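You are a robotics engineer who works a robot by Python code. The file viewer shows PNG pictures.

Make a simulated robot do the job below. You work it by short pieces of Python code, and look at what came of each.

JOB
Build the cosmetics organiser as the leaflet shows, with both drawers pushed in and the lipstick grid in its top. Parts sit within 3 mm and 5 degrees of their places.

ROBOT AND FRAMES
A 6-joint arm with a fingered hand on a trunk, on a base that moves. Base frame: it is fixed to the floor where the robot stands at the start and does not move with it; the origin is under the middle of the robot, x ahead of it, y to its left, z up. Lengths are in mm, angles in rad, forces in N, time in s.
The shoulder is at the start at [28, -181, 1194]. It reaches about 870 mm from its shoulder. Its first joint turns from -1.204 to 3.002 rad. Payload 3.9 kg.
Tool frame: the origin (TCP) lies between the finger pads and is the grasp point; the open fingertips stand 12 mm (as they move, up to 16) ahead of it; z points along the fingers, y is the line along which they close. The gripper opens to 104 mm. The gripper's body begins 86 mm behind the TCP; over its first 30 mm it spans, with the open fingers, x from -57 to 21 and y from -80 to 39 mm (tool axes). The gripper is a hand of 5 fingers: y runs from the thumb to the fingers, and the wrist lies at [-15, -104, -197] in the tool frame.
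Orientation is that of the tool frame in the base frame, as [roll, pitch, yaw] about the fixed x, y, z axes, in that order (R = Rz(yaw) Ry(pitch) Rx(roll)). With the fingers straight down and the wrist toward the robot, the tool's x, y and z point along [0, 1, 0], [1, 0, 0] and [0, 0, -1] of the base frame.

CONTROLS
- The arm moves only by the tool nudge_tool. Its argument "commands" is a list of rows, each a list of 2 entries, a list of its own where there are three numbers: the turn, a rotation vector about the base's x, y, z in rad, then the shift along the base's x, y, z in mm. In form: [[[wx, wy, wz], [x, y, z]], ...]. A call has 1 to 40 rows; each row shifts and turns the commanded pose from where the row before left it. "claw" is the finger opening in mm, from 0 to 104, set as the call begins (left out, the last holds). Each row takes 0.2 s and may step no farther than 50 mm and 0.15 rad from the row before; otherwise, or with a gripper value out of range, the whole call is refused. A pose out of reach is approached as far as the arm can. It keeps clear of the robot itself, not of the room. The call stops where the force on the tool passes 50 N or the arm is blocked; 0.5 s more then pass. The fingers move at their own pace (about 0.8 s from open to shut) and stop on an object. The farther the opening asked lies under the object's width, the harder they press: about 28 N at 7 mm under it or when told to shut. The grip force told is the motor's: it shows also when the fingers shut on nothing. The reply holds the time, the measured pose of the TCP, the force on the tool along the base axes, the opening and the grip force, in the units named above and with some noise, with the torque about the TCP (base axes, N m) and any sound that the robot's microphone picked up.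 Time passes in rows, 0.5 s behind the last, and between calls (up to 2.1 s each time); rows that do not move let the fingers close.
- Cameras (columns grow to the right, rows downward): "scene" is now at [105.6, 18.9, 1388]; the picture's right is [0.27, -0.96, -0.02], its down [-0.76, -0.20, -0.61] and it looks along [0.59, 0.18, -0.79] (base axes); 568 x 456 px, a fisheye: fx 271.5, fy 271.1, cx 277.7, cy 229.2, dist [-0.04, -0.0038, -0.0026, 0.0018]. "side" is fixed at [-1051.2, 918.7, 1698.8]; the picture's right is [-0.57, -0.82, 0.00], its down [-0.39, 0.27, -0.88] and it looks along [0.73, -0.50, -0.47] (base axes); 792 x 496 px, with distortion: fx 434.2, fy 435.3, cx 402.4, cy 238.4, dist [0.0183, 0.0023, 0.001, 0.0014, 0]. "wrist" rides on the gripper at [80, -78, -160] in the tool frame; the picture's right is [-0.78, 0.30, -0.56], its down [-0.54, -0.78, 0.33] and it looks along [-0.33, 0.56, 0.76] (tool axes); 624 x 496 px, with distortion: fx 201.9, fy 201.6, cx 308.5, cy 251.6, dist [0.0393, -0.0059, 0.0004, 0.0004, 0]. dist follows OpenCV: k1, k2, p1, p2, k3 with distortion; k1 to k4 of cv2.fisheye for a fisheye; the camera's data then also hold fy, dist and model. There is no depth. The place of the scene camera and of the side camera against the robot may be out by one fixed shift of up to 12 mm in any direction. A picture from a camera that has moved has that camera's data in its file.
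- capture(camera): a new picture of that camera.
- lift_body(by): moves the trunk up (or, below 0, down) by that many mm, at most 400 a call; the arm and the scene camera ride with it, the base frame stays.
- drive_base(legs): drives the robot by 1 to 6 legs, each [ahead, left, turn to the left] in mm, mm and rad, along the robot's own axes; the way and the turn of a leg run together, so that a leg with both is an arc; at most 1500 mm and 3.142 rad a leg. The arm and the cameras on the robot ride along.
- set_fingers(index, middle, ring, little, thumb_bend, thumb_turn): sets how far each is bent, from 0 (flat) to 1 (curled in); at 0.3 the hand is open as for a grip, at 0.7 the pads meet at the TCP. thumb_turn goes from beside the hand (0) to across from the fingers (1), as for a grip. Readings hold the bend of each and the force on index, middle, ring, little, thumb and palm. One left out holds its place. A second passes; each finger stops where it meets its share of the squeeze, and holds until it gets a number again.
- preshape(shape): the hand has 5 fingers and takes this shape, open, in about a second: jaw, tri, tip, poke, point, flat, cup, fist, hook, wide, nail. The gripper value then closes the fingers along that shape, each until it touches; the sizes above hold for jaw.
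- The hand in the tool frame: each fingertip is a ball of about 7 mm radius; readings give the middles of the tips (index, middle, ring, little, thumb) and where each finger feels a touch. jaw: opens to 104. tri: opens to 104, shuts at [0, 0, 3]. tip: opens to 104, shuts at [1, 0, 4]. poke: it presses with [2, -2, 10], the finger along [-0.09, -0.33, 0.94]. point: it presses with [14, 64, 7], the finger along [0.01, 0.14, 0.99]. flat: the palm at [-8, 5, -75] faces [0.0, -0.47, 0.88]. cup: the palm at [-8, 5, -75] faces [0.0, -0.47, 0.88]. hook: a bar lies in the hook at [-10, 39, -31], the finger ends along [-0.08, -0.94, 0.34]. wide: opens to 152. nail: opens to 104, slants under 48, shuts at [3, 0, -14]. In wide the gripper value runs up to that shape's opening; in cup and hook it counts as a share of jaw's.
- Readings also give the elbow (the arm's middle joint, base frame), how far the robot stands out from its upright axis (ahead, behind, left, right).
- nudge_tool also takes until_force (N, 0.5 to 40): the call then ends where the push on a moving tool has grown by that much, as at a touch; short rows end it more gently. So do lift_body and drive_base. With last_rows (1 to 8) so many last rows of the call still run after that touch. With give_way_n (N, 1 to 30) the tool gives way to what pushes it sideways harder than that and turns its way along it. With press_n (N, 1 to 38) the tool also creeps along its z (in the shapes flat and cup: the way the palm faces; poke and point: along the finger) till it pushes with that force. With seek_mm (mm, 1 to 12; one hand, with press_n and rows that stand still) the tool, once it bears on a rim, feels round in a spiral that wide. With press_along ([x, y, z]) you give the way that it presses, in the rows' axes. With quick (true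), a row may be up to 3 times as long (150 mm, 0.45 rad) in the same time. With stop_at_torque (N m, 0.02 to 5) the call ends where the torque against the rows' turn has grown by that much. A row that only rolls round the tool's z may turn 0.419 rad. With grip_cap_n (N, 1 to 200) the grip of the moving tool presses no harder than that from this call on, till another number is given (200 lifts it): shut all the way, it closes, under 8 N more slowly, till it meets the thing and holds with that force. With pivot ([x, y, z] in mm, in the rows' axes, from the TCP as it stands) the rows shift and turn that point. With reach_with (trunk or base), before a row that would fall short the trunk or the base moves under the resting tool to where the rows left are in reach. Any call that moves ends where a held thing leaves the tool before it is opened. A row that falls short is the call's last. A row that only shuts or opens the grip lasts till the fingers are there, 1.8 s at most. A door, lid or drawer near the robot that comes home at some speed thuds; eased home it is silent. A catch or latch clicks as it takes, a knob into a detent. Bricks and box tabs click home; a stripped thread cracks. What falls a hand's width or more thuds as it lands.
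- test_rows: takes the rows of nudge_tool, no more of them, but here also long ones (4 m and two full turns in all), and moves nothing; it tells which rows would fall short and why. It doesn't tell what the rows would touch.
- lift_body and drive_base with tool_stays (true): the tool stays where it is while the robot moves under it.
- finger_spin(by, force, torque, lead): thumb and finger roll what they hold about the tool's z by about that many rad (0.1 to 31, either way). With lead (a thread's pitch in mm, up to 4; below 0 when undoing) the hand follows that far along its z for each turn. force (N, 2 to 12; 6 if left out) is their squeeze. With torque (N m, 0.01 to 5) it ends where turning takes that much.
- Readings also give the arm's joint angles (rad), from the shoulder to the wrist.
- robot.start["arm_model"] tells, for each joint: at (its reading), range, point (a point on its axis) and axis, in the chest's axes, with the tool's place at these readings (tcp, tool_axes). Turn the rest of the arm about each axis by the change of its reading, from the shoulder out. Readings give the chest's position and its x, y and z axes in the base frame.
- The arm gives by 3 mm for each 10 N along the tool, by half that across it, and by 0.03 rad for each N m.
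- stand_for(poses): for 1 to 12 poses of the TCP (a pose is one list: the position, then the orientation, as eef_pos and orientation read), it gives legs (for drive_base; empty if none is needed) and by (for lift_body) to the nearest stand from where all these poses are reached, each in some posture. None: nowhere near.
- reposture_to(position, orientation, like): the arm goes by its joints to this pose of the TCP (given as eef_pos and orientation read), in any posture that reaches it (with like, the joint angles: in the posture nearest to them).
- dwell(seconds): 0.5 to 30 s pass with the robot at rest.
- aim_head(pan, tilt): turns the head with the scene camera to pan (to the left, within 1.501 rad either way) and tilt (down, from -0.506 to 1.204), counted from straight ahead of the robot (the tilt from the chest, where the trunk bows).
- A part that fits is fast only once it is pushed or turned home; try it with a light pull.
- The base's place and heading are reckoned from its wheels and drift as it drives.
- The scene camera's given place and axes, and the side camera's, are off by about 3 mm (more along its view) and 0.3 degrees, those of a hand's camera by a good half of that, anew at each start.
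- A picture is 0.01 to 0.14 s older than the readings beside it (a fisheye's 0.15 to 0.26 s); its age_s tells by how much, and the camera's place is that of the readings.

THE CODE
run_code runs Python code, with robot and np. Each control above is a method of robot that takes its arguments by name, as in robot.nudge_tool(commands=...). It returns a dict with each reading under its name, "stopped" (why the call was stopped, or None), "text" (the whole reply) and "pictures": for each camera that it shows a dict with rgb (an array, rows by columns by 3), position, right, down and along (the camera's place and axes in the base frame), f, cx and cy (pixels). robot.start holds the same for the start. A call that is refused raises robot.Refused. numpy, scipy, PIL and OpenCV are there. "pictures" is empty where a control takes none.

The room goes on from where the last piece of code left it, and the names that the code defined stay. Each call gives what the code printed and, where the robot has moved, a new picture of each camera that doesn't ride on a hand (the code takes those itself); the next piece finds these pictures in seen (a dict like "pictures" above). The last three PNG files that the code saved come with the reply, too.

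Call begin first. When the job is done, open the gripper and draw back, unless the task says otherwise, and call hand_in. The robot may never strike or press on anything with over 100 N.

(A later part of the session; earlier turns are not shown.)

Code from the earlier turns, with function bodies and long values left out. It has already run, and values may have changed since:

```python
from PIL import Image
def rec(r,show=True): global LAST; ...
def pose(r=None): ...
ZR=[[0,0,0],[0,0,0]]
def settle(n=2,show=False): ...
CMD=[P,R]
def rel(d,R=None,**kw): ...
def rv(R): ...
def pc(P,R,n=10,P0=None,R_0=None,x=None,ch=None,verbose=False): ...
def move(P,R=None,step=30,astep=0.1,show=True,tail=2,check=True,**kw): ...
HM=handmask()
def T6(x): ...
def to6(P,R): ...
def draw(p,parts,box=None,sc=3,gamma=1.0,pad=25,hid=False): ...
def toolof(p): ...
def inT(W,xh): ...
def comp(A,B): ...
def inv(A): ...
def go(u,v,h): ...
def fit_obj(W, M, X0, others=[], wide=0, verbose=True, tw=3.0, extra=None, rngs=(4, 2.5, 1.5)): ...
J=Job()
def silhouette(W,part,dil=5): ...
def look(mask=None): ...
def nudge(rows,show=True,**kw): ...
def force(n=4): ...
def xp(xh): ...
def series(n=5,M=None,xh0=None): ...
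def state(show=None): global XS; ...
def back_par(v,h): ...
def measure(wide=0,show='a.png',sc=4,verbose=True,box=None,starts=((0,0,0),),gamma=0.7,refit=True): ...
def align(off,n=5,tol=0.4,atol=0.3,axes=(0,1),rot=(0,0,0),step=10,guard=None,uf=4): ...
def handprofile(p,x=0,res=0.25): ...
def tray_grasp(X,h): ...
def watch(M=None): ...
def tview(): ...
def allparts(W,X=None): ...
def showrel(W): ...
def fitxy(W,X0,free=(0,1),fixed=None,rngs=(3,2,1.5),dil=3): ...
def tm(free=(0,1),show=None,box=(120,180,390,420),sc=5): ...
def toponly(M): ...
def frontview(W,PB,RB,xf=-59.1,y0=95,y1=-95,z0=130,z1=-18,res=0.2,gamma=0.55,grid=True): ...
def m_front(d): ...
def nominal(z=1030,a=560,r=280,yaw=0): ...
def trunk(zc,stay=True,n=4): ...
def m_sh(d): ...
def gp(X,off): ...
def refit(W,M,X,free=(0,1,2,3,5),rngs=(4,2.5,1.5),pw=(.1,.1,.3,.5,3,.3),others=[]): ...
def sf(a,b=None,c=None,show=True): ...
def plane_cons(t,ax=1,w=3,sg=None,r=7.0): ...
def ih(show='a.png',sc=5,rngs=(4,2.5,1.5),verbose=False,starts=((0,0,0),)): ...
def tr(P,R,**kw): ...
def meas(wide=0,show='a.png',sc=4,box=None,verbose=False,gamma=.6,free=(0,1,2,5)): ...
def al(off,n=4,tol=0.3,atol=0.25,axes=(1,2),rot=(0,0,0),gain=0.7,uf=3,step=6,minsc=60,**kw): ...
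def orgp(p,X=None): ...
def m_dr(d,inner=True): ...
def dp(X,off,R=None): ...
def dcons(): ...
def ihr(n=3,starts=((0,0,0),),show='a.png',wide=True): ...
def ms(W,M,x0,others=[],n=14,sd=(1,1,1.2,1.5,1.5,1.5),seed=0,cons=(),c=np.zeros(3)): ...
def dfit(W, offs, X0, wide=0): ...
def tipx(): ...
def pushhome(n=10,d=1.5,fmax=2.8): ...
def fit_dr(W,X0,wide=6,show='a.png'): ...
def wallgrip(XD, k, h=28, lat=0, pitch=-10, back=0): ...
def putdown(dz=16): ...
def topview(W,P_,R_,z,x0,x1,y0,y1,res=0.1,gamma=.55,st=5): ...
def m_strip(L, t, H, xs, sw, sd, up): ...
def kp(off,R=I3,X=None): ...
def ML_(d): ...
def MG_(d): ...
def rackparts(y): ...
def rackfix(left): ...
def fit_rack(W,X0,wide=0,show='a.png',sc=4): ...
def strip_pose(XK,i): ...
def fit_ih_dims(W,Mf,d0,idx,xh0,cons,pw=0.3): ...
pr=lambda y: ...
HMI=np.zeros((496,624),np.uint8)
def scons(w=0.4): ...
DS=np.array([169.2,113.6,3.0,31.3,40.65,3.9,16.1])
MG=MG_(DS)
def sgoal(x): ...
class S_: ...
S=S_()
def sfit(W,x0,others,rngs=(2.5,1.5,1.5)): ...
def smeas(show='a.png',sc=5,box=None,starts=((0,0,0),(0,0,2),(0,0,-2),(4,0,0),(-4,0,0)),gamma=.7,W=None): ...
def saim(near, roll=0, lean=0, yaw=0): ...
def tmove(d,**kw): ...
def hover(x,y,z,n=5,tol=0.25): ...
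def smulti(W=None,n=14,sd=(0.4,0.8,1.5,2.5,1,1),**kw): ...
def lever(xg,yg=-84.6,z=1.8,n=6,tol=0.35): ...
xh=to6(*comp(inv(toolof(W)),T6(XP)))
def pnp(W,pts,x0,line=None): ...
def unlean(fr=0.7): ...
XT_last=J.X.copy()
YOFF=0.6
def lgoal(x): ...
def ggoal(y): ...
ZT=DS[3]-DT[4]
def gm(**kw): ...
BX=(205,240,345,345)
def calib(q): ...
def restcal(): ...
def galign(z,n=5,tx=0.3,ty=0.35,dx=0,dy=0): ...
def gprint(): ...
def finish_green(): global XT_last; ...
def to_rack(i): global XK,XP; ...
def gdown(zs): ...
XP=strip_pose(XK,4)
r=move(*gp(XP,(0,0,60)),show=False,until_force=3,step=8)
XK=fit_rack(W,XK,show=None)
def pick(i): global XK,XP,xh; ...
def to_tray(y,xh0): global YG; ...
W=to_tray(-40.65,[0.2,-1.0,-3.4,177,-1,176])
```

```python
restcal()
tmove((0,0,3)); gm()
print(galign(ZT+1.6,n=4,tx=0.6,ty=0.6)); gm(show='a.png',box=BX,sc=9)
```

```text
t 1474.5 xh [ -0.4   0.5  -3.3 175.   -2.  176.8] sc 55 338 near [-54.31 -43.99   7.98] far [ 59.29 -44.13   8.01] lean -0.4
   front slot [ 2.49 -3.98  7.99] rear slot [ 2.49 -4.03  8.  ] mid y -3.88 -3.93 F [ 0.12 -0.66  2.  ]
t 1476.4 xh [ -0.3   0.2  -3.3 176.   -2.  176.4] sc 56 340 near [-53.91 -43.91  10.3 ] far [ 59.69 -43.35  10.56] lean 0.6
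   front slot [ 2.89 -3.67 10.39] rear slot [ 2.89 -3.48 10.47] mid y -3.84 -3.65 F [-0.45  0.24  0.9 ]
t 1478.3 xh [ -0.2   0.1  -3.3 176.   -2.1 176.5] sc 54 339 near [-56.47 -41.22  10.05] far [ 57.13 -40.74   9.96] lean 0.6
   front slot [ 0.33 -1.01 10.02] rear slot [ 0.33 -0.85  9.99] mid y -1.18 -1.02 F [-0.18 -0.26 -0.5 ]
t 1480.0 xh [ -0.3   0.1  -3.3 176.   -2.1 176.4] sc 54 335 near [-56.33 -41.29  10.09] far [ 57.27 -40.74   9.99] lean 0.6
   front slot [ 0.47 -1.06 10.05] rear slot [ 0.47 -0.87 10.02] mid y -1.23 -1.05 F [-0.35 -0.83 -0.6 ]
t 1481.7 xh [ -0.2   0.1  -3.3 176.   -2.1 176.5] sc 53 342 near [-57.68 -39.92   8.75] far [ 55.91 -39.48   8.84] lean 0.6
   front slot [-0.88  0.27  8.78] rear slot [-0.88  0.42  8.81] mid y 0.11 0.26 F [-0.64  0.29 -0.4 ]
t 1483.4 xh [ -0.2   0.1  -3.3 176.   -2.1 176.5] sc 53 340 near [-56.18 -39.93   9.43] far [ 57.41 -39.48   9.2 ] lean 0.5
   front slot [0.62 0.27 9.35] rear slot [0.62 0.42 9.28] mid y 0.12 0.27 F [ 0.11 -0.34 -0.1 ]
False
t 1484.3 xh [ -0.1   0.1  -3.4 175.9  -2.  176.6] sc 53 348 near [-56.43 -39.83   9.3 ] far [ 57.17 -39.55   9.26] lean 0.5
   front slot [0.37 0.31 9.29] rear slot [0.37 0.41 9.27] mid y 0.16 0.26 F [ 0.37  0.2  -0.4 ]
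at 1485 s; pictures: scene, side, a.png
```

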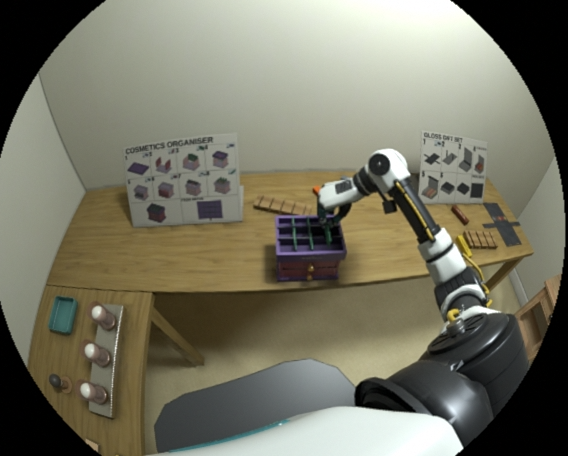

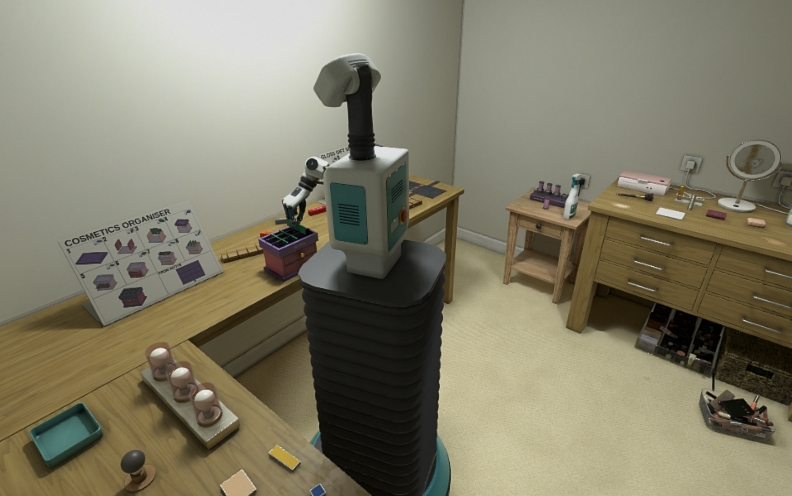

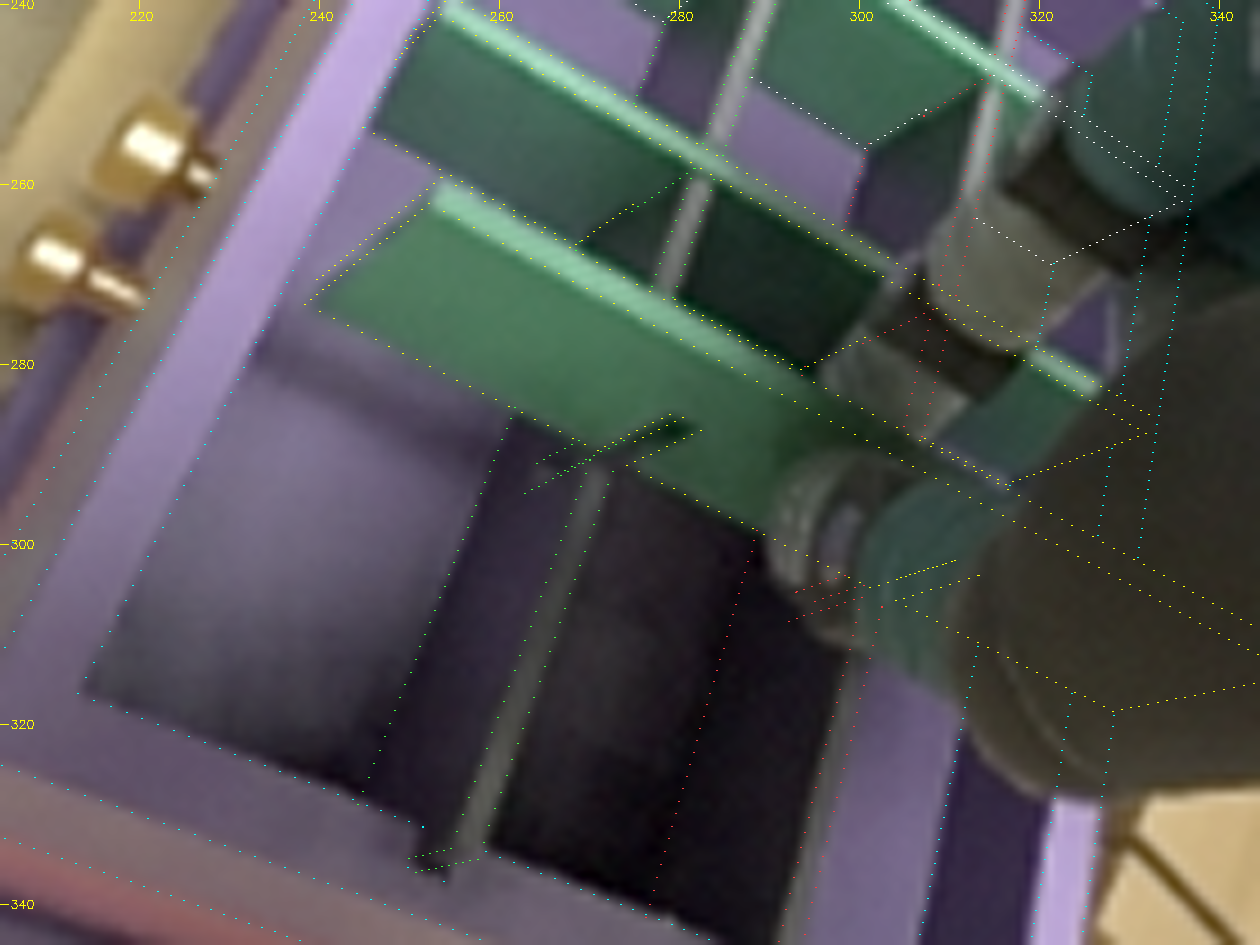

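```python
ok=gdown([5.5,2,-2.5,-6,-11]); gm(show='a.png',box=BX,sc=9)
```

```text
t 1486.6 xh [ -0.2   0.2  -3.3 176.1  -2.1 176.4] sc 52 341 near [-56.57 -40.57   5.57] far [ 57.03 -39.86   5.63] lean 0.7
   front slot [ 0.23 -0.28  5.59] rear slot [ 0.23 -0.04  5.61] mid y -0.48 -0.24 F [0.19 0.99 0.2 ]
t 1488.9 xh [ -0.3   0.3  -3.3 176.   -2.  176.3] sc 50 336 near [-57.65 -40.04   2.85] far [ 55.94 -39.19   3.11] lean 0.6
   front slot [-0.85  0.29  2.94] rear slot [-0.85  0.58  3.03] mid y 0.14 0.42 F [-0.14  0.25 -0.5 ]
t 1491.6 xh [ -0.    0.3  -3.3 175.5  -2.3 177.7] sc 46 324 near [-57.3 -39.4  -2.7] far [ 56.28 -41.39  -3.2 ] lean 0.1
   front slot [-0.51 -0.01 -2.86] rear slot [-0.52 -0.68 -3.03] mid y -0.05 -0.72 F [0.66 0.12 0.5 ]
t 1493.9 xh [ -0.4   0.7  -3.4 173.9  -2.7 179. ] sc 45 328 near [-56.69 -38.03  -4.86] far [ 56.82 -42.41  -6.58] lean -1.4
   front slot [ 0.08  0.58 -5.43] rear slot [ 0.05 -0.91 -6.01] mid y 0.97 -0.51 F [ 1.62 -0.17  1.7 ]
STOP stopped in row 5: the force on the tool changed by as much a
t 1496.3 xh [ -0.1   0.8  -3.4 173.7  -2.7 179.2] sc 43 333 near [-56.66 -38.02  -5.13] far [ 56.83 -42.73  -6.98] lean -1.6
   front slot [ 0.1   0.47 -5.74] rear slot [ 0.07 -1.13 -6.37] mid y 0.92 -0.67 F [2.81 0.32 1.7 ]
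halt
t 1497.1 xh [ -0.3   1.   -3.4 173.1  -2.8 179.2] sc 44 324 near [-56.64 -37.9   -5.38] far [ 56.85 -42.45  -7.15] lean -2.2
   front slot [ 0.12  0.65 -5.97] rear slot [ 0.09 -0.9  -6.56] mid y 1.27 -0.28 F [1.42 0.21 1.6 ]
at 1498 s; pictures: scene, side, a.png
```

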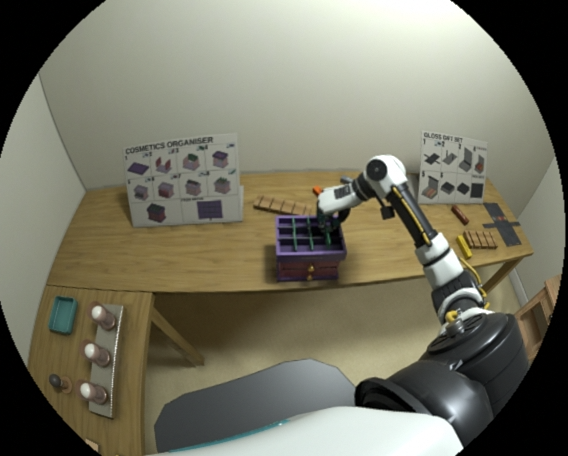

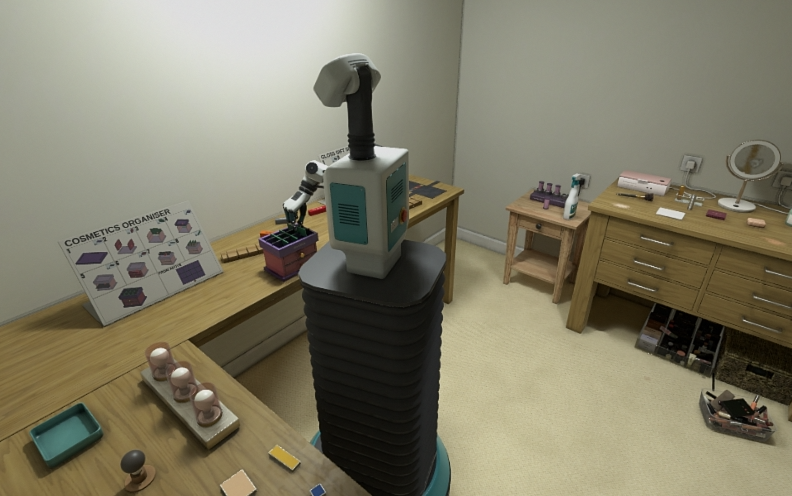

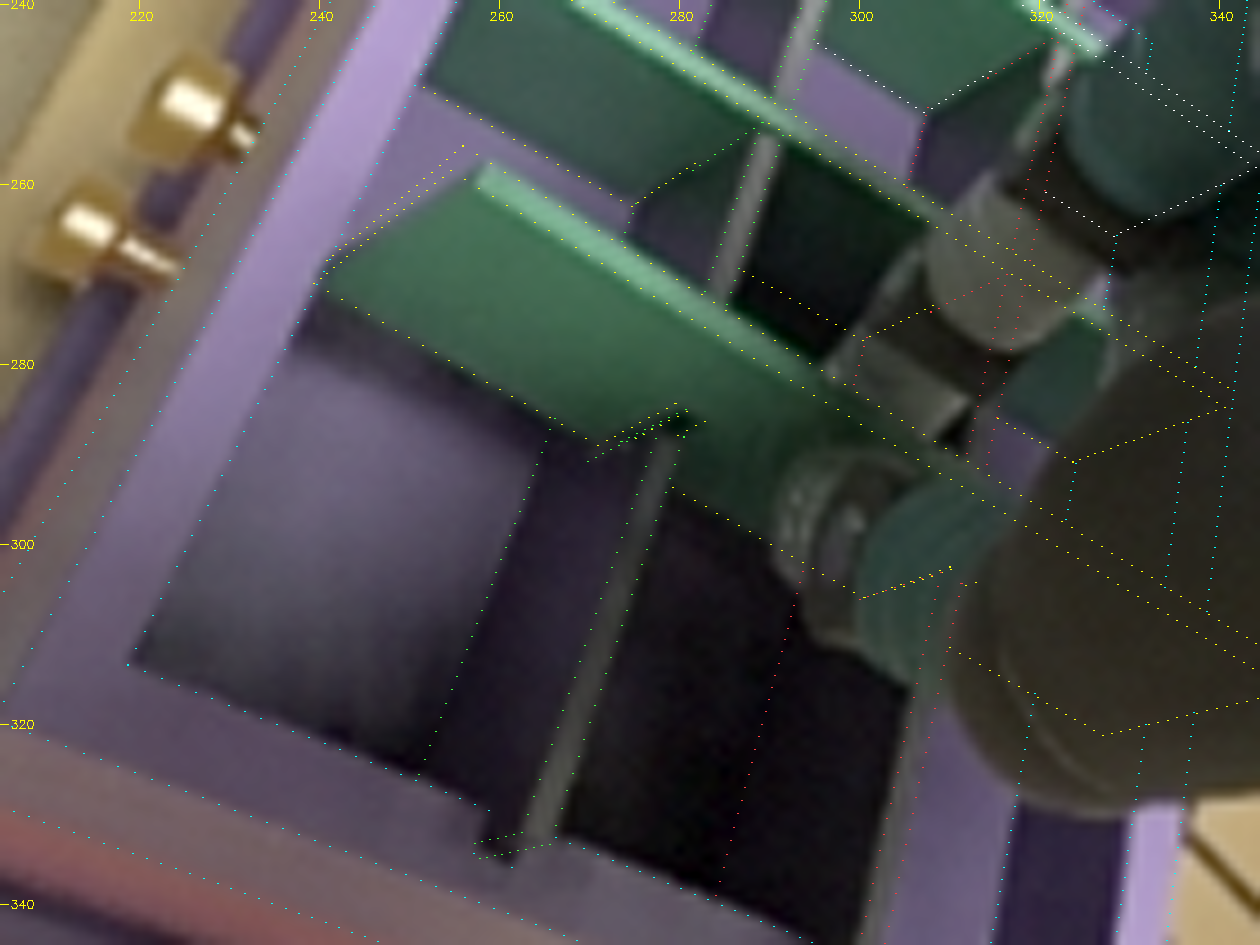

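```python
r0_keep=S.r0; S.wr=0.03; S.r0=-6
smulti(n=10,sd=(0.4,0.5,0.3,1.5,3,1.5),box=BX,sc=9); gprint()
```

```text
t 1498.0 xh [ -0.7   0.9  -3.4 173.5  -5.2 178.2] sc 46 318 near [-57.43 -39.04  -3.06] far [ 55.98 -41.06  -9.38] lean -1.8
[50, 50, 46, 46, 45, 45, 44, 35, 33, 22]
t 1498.0 xh [ -1.5   0.8  -3.3 174.2  -8.4 176.6] sc 50 320 near [-58.1  -40.67   0.18] far [ 54.79 -39.13 -12.38] lean -1.1
   front slot [-1.53 -0.11 -3.97] rear slot [-1.77  0.41 -8.23] mid y 0.24 0.76 F [1.41 0.52 0.8 ]
at 1499 s; pictures: scene, side, a.png
```

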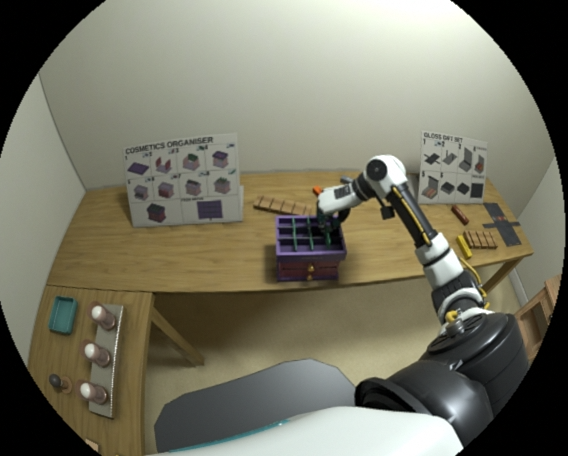

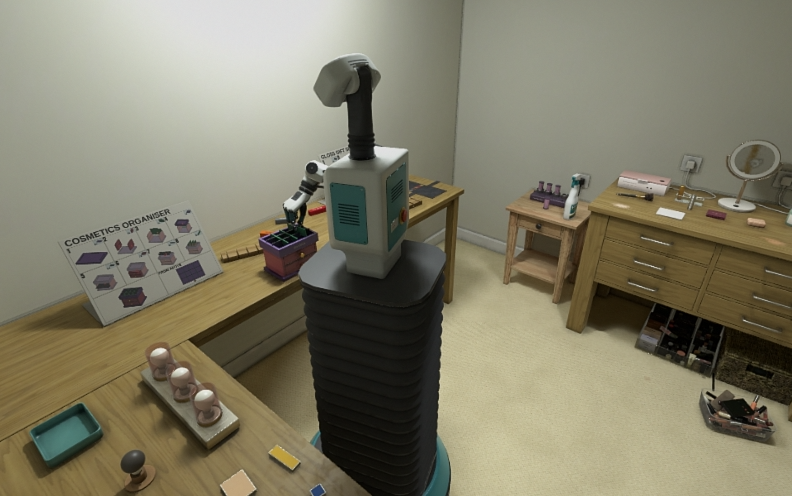

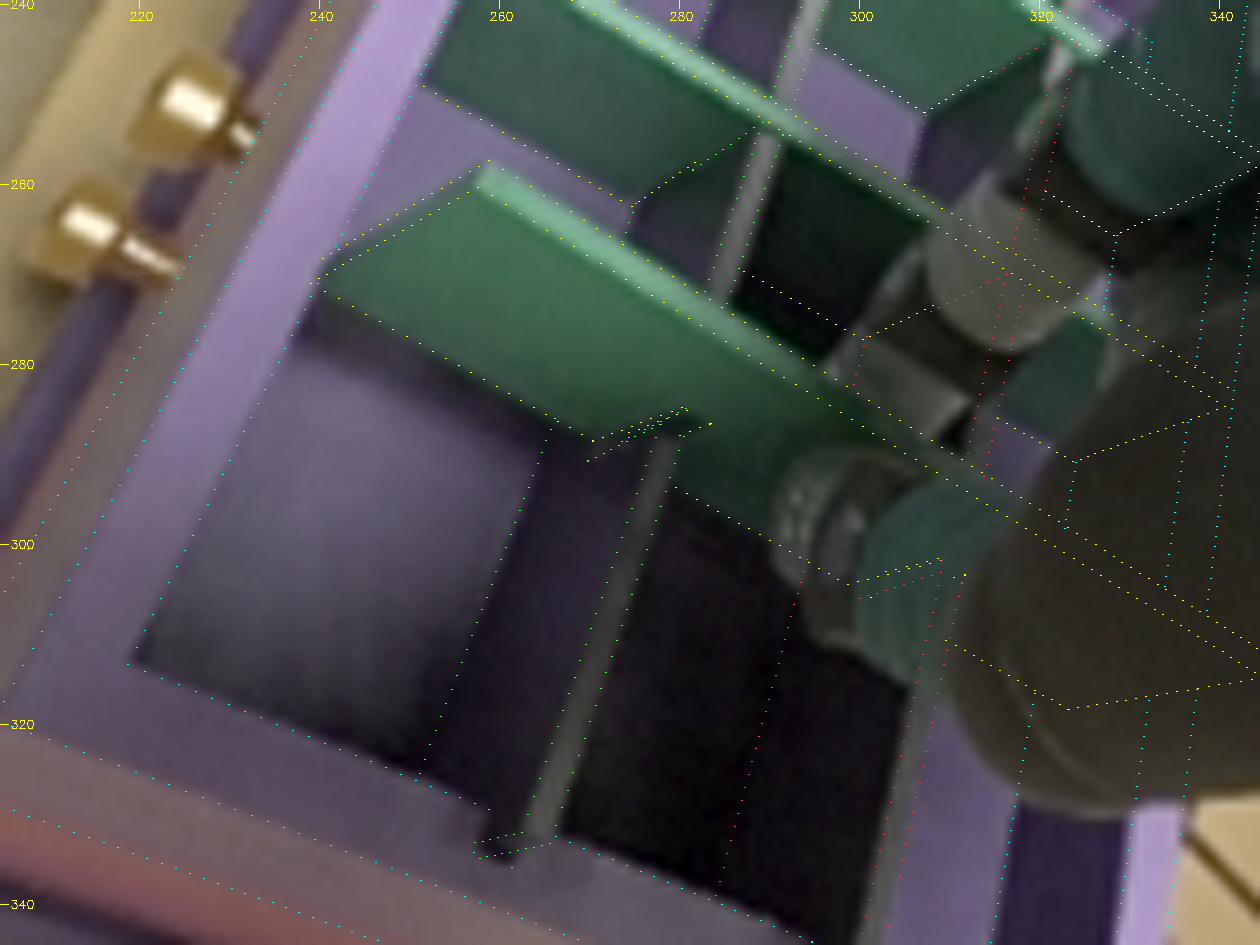

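```python
S.r0=J.xh[4]; S.wr=0.1
P,R=saim((-56.6,YG,2.0),roll=0); print(P-CMD[0],np.degrees(rv(R@CMD[1].T)),pc(P,R))
tmove((0,0,1.5),step=1)
r=move(P,R,step=1.2,astep=0.015,show=False,until_force=3); print(r['stopped'])
smulti(n=10,sd=(0.4,0.5,0.3,1.5,3,1.5),box=BX,sc=9); gprint()
```

```text
[-1.16 -0.8   8.16] [ 1.6  -6.25 -0.84] {'err': 0.08, 'mar': 0.54, 'sv': 75.67, 'ez': 1072.15, 'x': array([ 0.14,  0.89,  1.87,  1.45, -1.3 , -0.93]), 'elbow': array([ 228.,   54., 1087.])}
None
t 1502.1 xh [ -0.6   0.4  -3.3 174.6  -4.8 176.2] sc 54 333 near [-55.48 -39.82  -1.86] far [ 57.89 -39.85   5.42] lean 0.5
[54, 54, 54, 54, 54, 54, 53, 41, 23, 23]
t 1502.1 xh [ -0.6   0.4  -3.3 174.6  -4.6 176.3] sc 55 331 near [-55.41 -39.75  -1.99] far [ 57.94 -39.94   5.56] lean 0.5
   front slot [1.31 0.23 0.5 ] rear slot [1.22 0.17 3.06] mid y 0.09 0.03 F [ 0.86 -0.25 -0.7 ]
at 1503 s; pictures: scene, side, a.png
```

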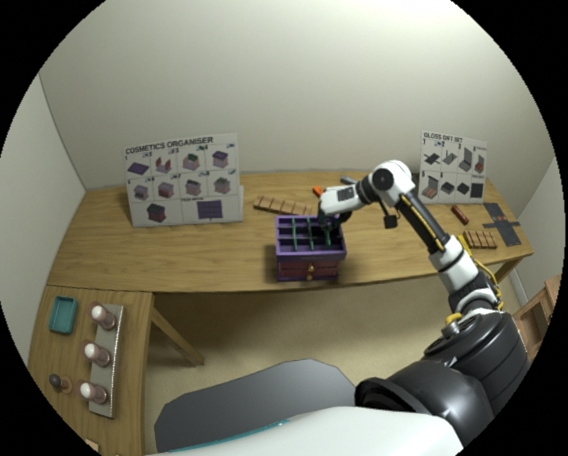

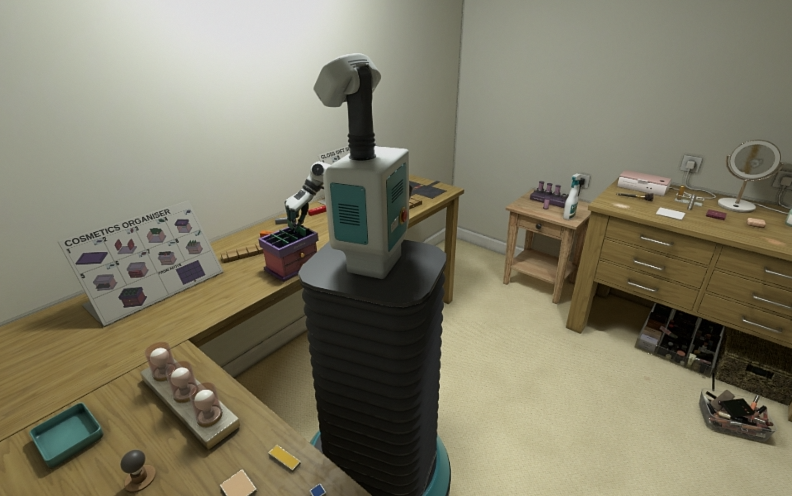

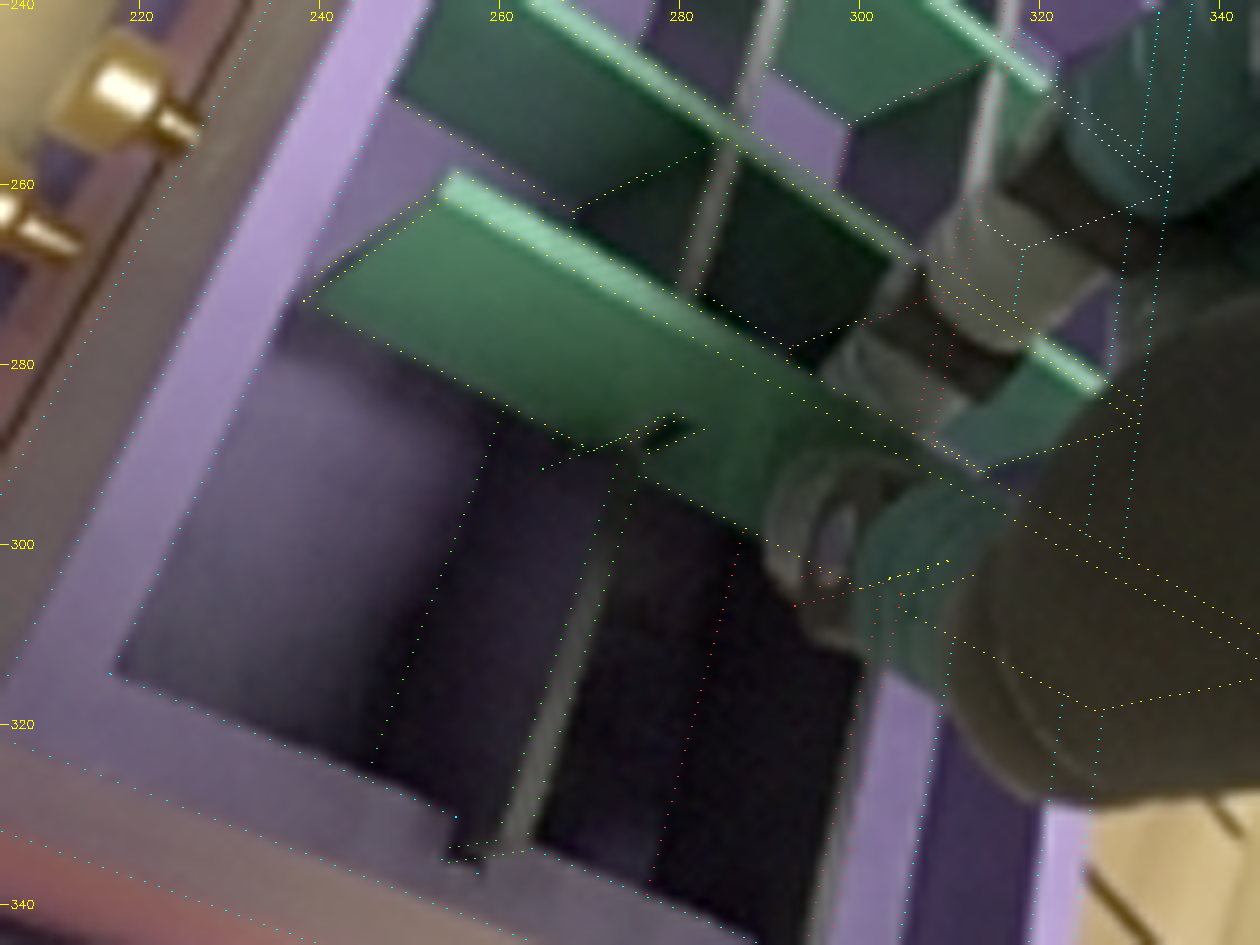

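```python
S.r0=J.xh[4]; S.wr=0.15
P,R=saim((-56.7,YG,-2.5),roll=2.2)
r=move(P,R,step=1.0,astep=0.015,show=False,until_force=3); print(r['stopped'])
gm(box=BX,sc=9,show='a.png')
```

```text
None
t 1504.4 xh [ -0.5   0.3  -3.3 175.   -4.  177.1] sc 51 337 near [-56.43 -38.98  -2.78] far [ 57.02 -40.9    2.82] lean 0.4
   front slot [ 0.32  0.44 -0.93] rear slot [ 0.27 -0.22  0.97] mid y 0.33 -0.33 F [-0.33  0.31 -0.3 ]
at 1505 s; pictures: scene, side, a.png
```

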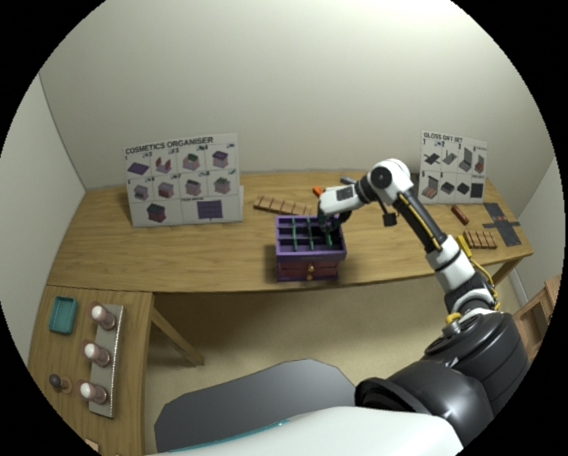

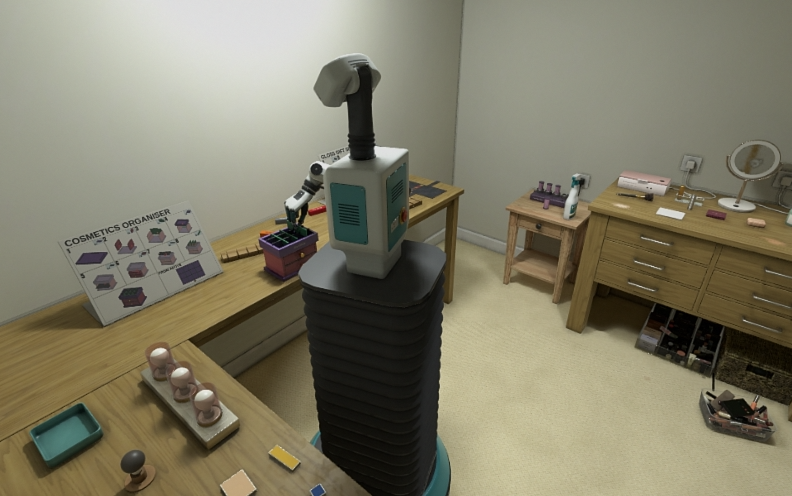

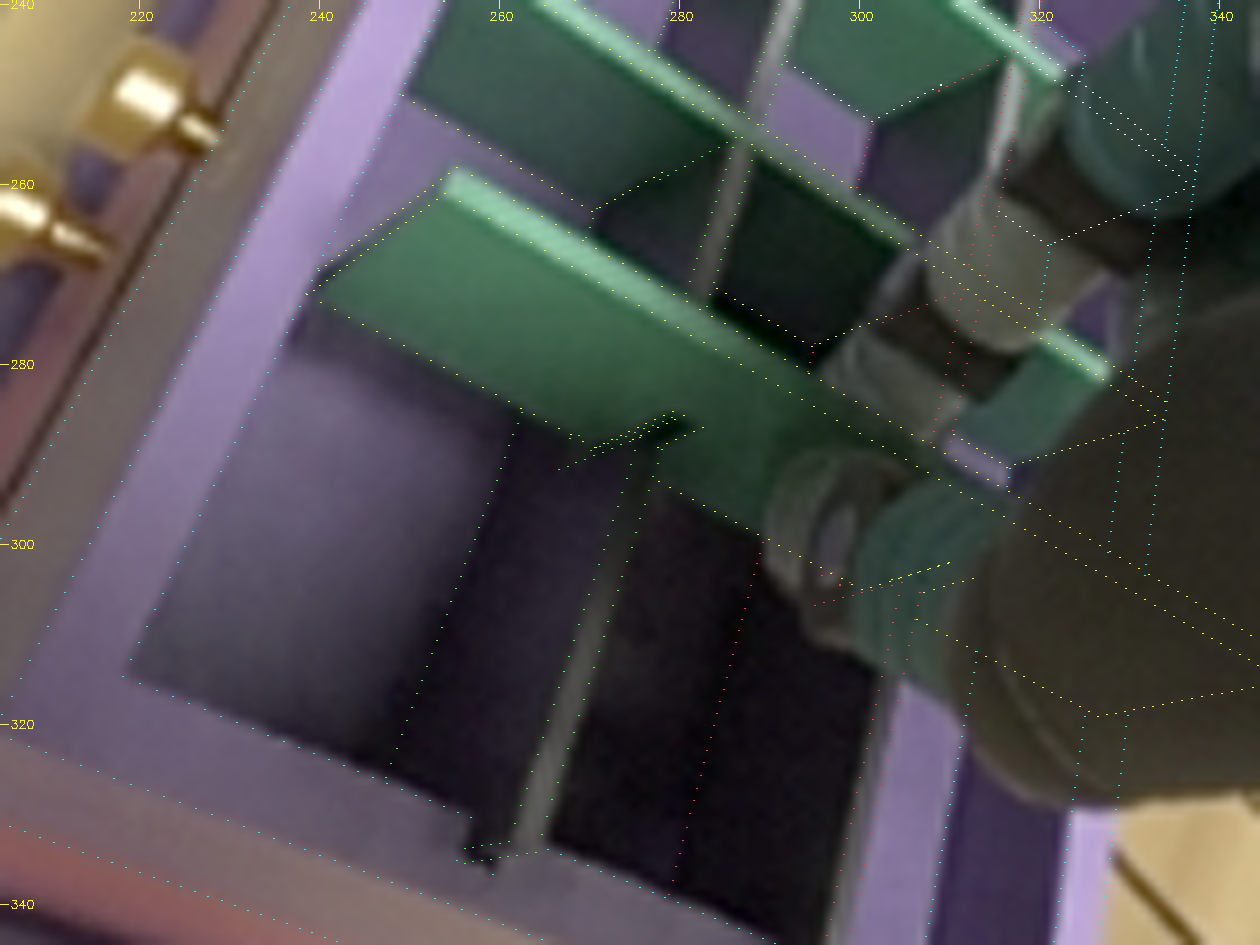

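```python
S.r0=J.xh[4]
P,R=saim((-56.8,YG,-4.0),roll=0.7)
r=move(P,R,step=1.0,astep=0.015,show=False,until_force=3); print(r['stopped'])
gm(box=BX,sc=9,show='a.png')
```

```text
None
t 1506.7 xh [ -0.2  -0.1  -3.3 175.5  -4.1 174. ] sc 50 339 near [-55.85 -43.21  -4.65] far [ 57.55 -36.83  -2.59] lean 0.3
   front slot [ 0.88 -1.05 -3.97] rear slot [ 0.82  1.11 -3.27] mid y -1.14 1.02 F [ 0.17  0.58 -0.9 ]
at 1508 s; pictures: scene, side, a.png
```

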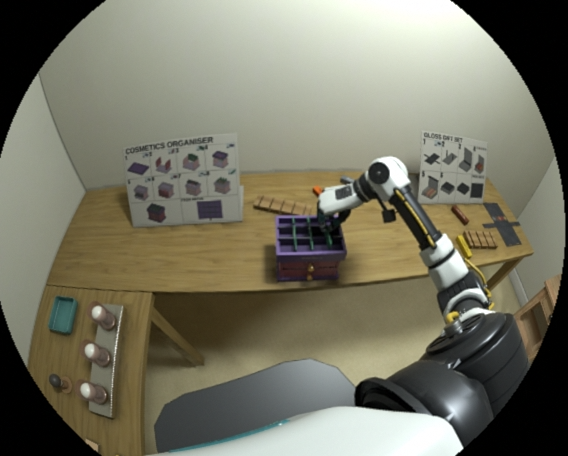

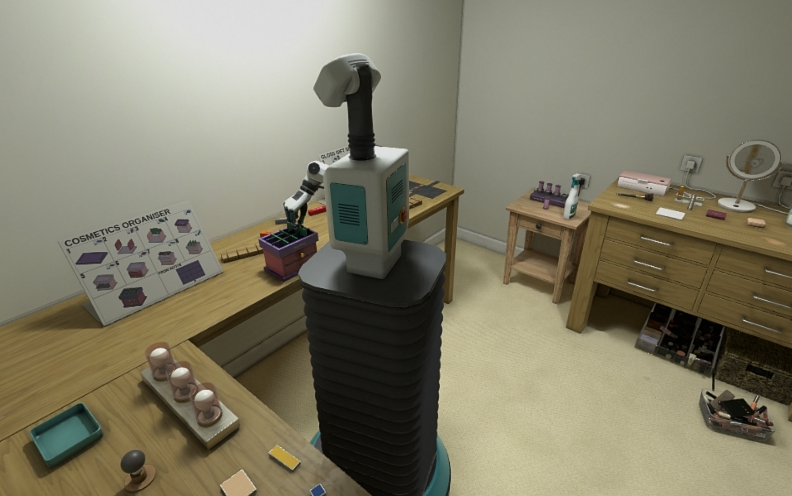

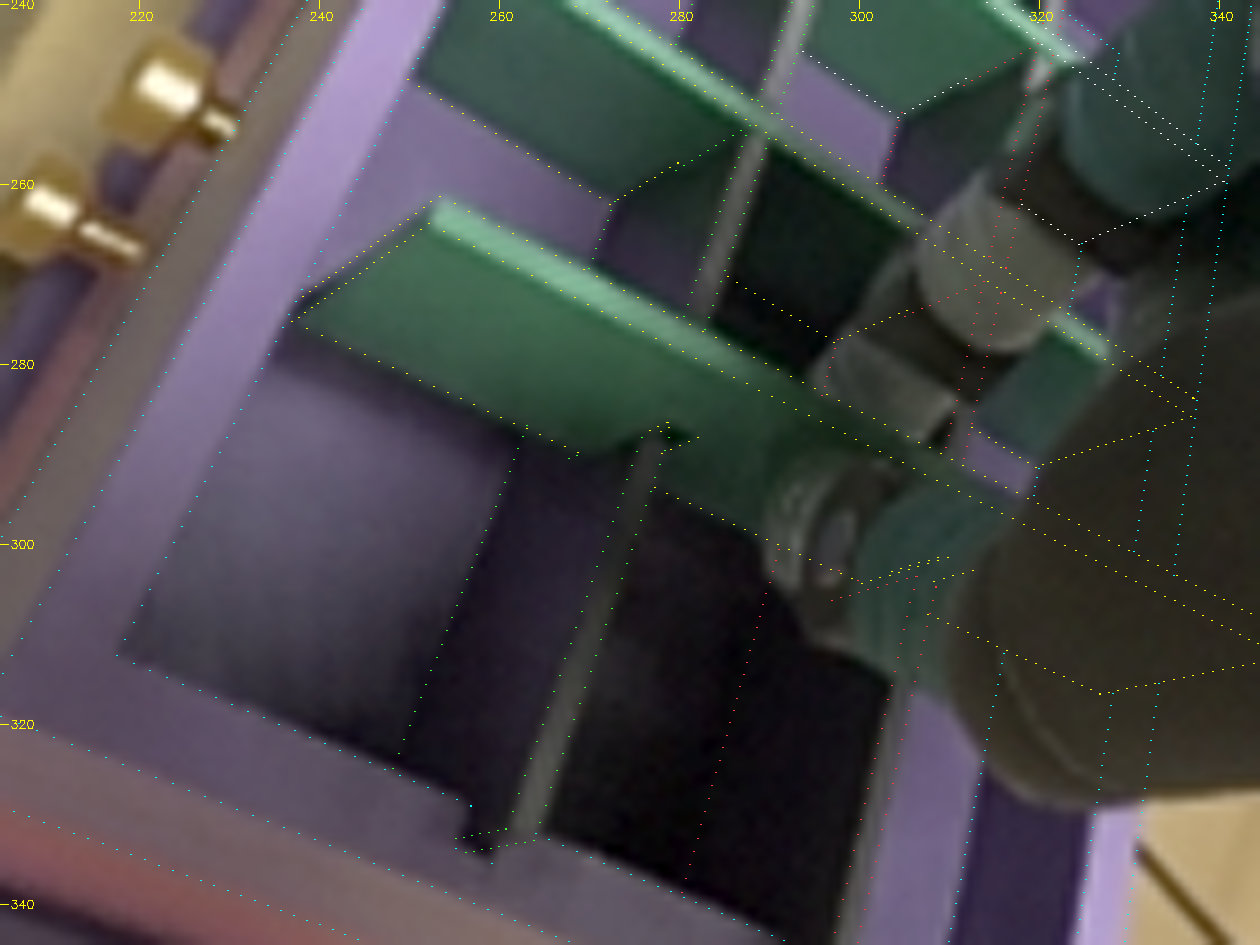

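```python
gm()
print(galign(-4.5,n=3,tx=0.5,ty=0.4,dx=0.0)); gm(box=BX,sc=9,show='a.png')
```

```text
t 1507.6 xh [ -0.4  -0.2  -3.3 176.1  -5.4 174.1] sc 50 346 near [-56.36 -43.07  -3.24] far [ 57.05 -36.64  -3.66] lean 0.8
   front slot [ 0.38 -0.89 -3.38] rear slot [ 0.32  1.28 -3.52] mid y -1.12 1.06 F [-0.28 -0.23  0.  ]
t 1509.5 xh [ -0.4  -0.5  -3.2 177.3  -4.8 176.6] sc 46 354 near [-56.41 -38.56  -4.5 ] far [ 57.14 -41.85  -4.55] lean 2.3
   front slot [ 0.37  0.41 -4.52] rear slot [ 0.36 -0.71 -4.53] mid y -0.25 -1.36 F [-1.1 -0.2  0.4]
t 1511.5 xh [ -0.8   0.5  -3.3 176.1  -5.5 175.5] sc 50 357 near [-56.84 -40.23  -4.  ] far [ 56.74 -38.73  -5.28] lean 0.9
   front slot [-0.05  0.32 -4.42] rear slot [-0.06  0.83 -4.86] mid y 0.06 0.57 F [-0.23 -0.77  0.2 ]
t 1513.2 xh [ -0.7   0.4  -3.3 176.3  -4.6 176.4] sc 49 361 near [-56.9  -38.55  -5.37] far [ 56.69 -39.84  -5.31] lean 1.2
   front slot [-0.1   1.07 -5.35] rear slot [-0.11  0.63 -5.33] mid y 0.74 0.3 F [-0.25 -0.14 -0.4 ]
False
t 1514.1 xh [ -0.7   0.5  -3.3 176.3  -4.2 176.6] sc 50 362 near [-56.56 -38.29  -5.71] far [ 57.03 -40.    -4.83] lean 1.2
   front slot [ 0.24  1.19 -5.42] rear slot [ 0.23  0.61 -5.13] mid y 0.87 0.29 F [0.75 1.13 0.9 ]
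at 1515 s; pictures: scene, side, a.png
```

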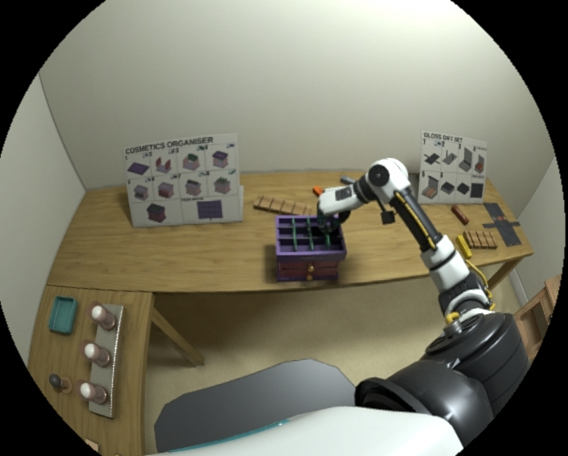

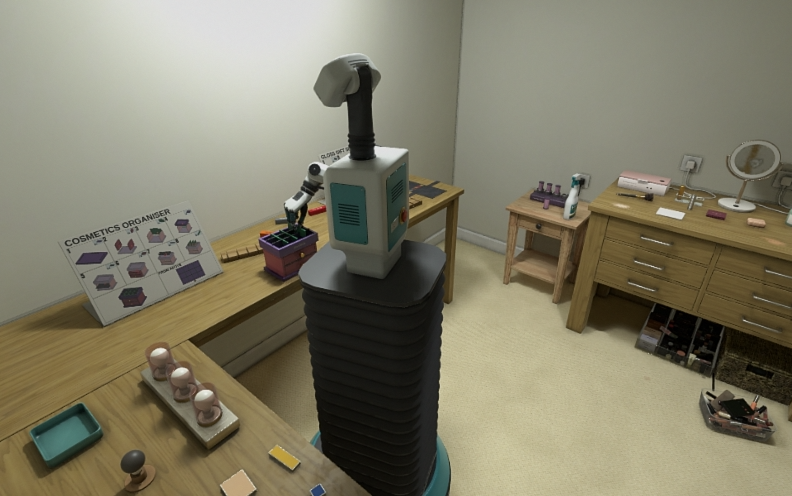

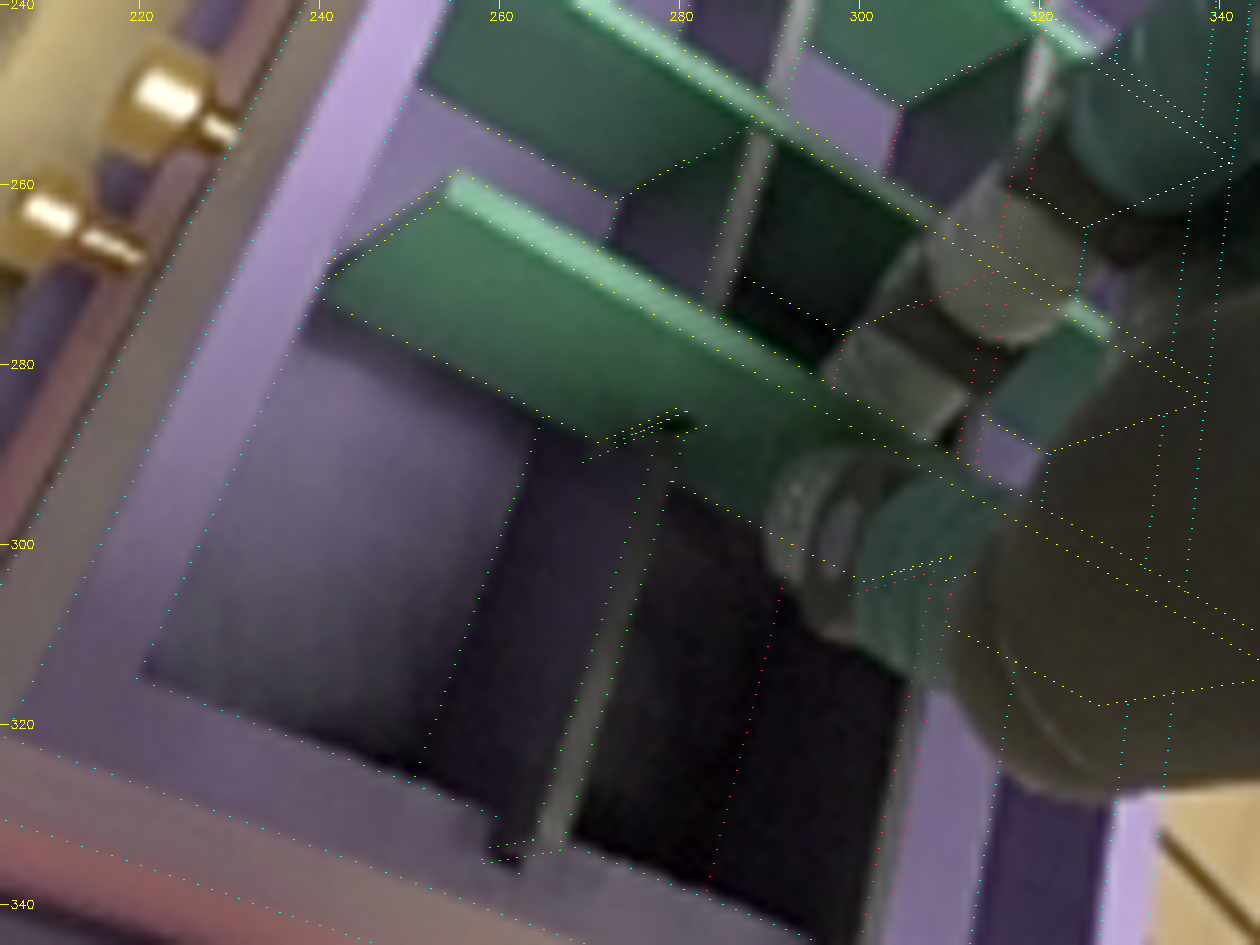

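```python
S.r0=-4.6; S.wr=0.3
ok=gdown([-7,-11]); gm(show='a.png',box=BX,sc=9)
```

```text
t 1516.0 xh [ -0.8   0.4  -3.4 176.7  -4.6 176.2] sc 49 366 near [-56.9  -39.52  -6.03] far [ 56.69 -40.35  -5.88] lean 1.6
   front slot [-0.1   0.25 -5.98] rear slot [-0.11 -0.03 -5.93] mid y -0.19 -0.47 F [0.47 0.9  0.2 ]
t 1518.7 xh [ -0.8   0.4  -3.3 177.1  -5.5 175.7] sc 45 351 near [-57.23 -40.06  -9.91] far [ 56.36 -39.85 -11.28] lean 2.0
   front slot [ -0.43   0.06 -10.36] rear slot [ -0.43   0.13 -10.83] mid y -0.51 -0.44 F [ 0.45 -0.24 -0.2 ]
t 1519.6 xh [ -0.8   0.4  -3.4 177.   -5.3 175.8] sc 46 351 near [-57.14 -39.87 -10.05] far [ 56.45 -39.85 -11.04] lean 1.9
   front slot [ -0.35   0.18 -10.37] rear slot [ -0.35   0.19 -10.71] mid y -0.36 -0.36 F [0.05 1.24 0.  ]
at 1521 s; pictures: scene, side, a.png
```

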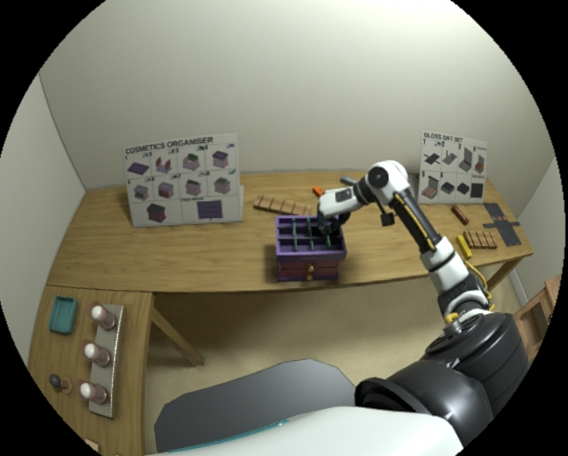

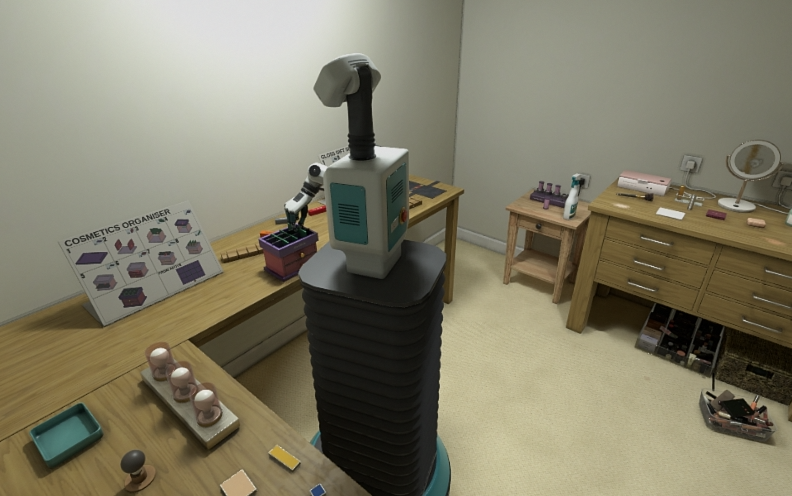

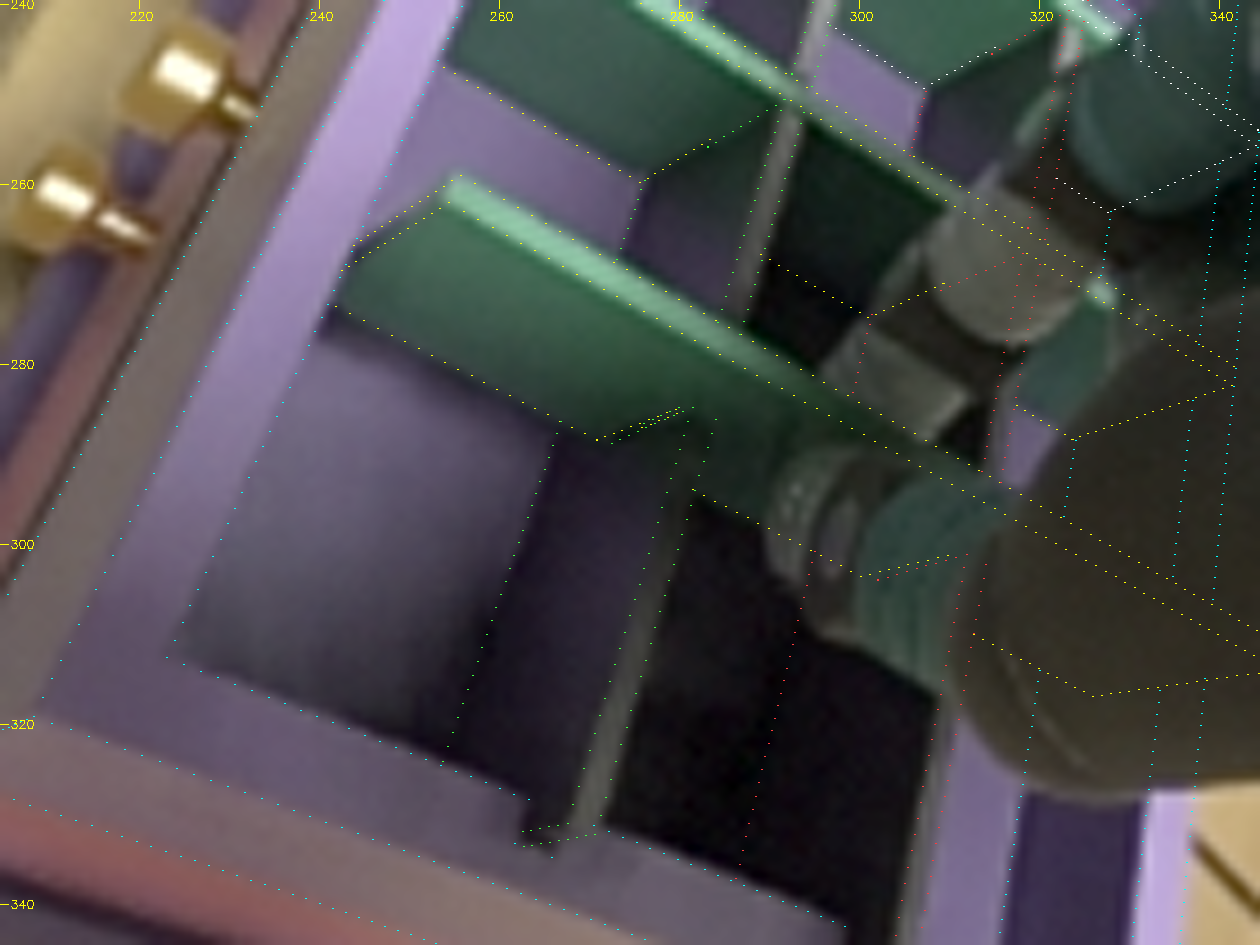

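```python
S.r0=-5.0
tmove((0,0.5,0))
ok=gdown([-17,-23.5]); print(ok)
if ok or S.F[2]<-22: finish_green()
```

```text
t 1523.4 xh [  0.3   0.6  -3.4 175.3  -4.1 175. ] sc 36 346 near [-57.24 -40.86 -17.59] far [ 56.34 -39.55 -16.03] lean 0.1
   front slot [ -0.44  -0.38 -17.07] rear slot [ -0.45   0.07 -16.55] mid y -0.42 0.02 F [-0.77  0.23 -0.1 ]
t 1526.3 xh [ -0.9   0.8  -3.4 175.6  -4.9 176.1] sc 32 336 near [-56.4  -39.42 -23.71] far [ 57.2  -40.14 -24.02] lean 0.6
   front slot [  0.4    0.39 -23.81] rear slot [  0.4    0.15 -23.92] mid y 0.23 -0.02 F [ 0.24  0.45 -0.6 ]
True
[ 1.14 -1.07  1.8 ]
[-0.6  0.8  0.1]
None
[523.17 348.3  921.09  -0.13   0.1    3.85]
at 1536 s; pictures: scene, side, a.png
```

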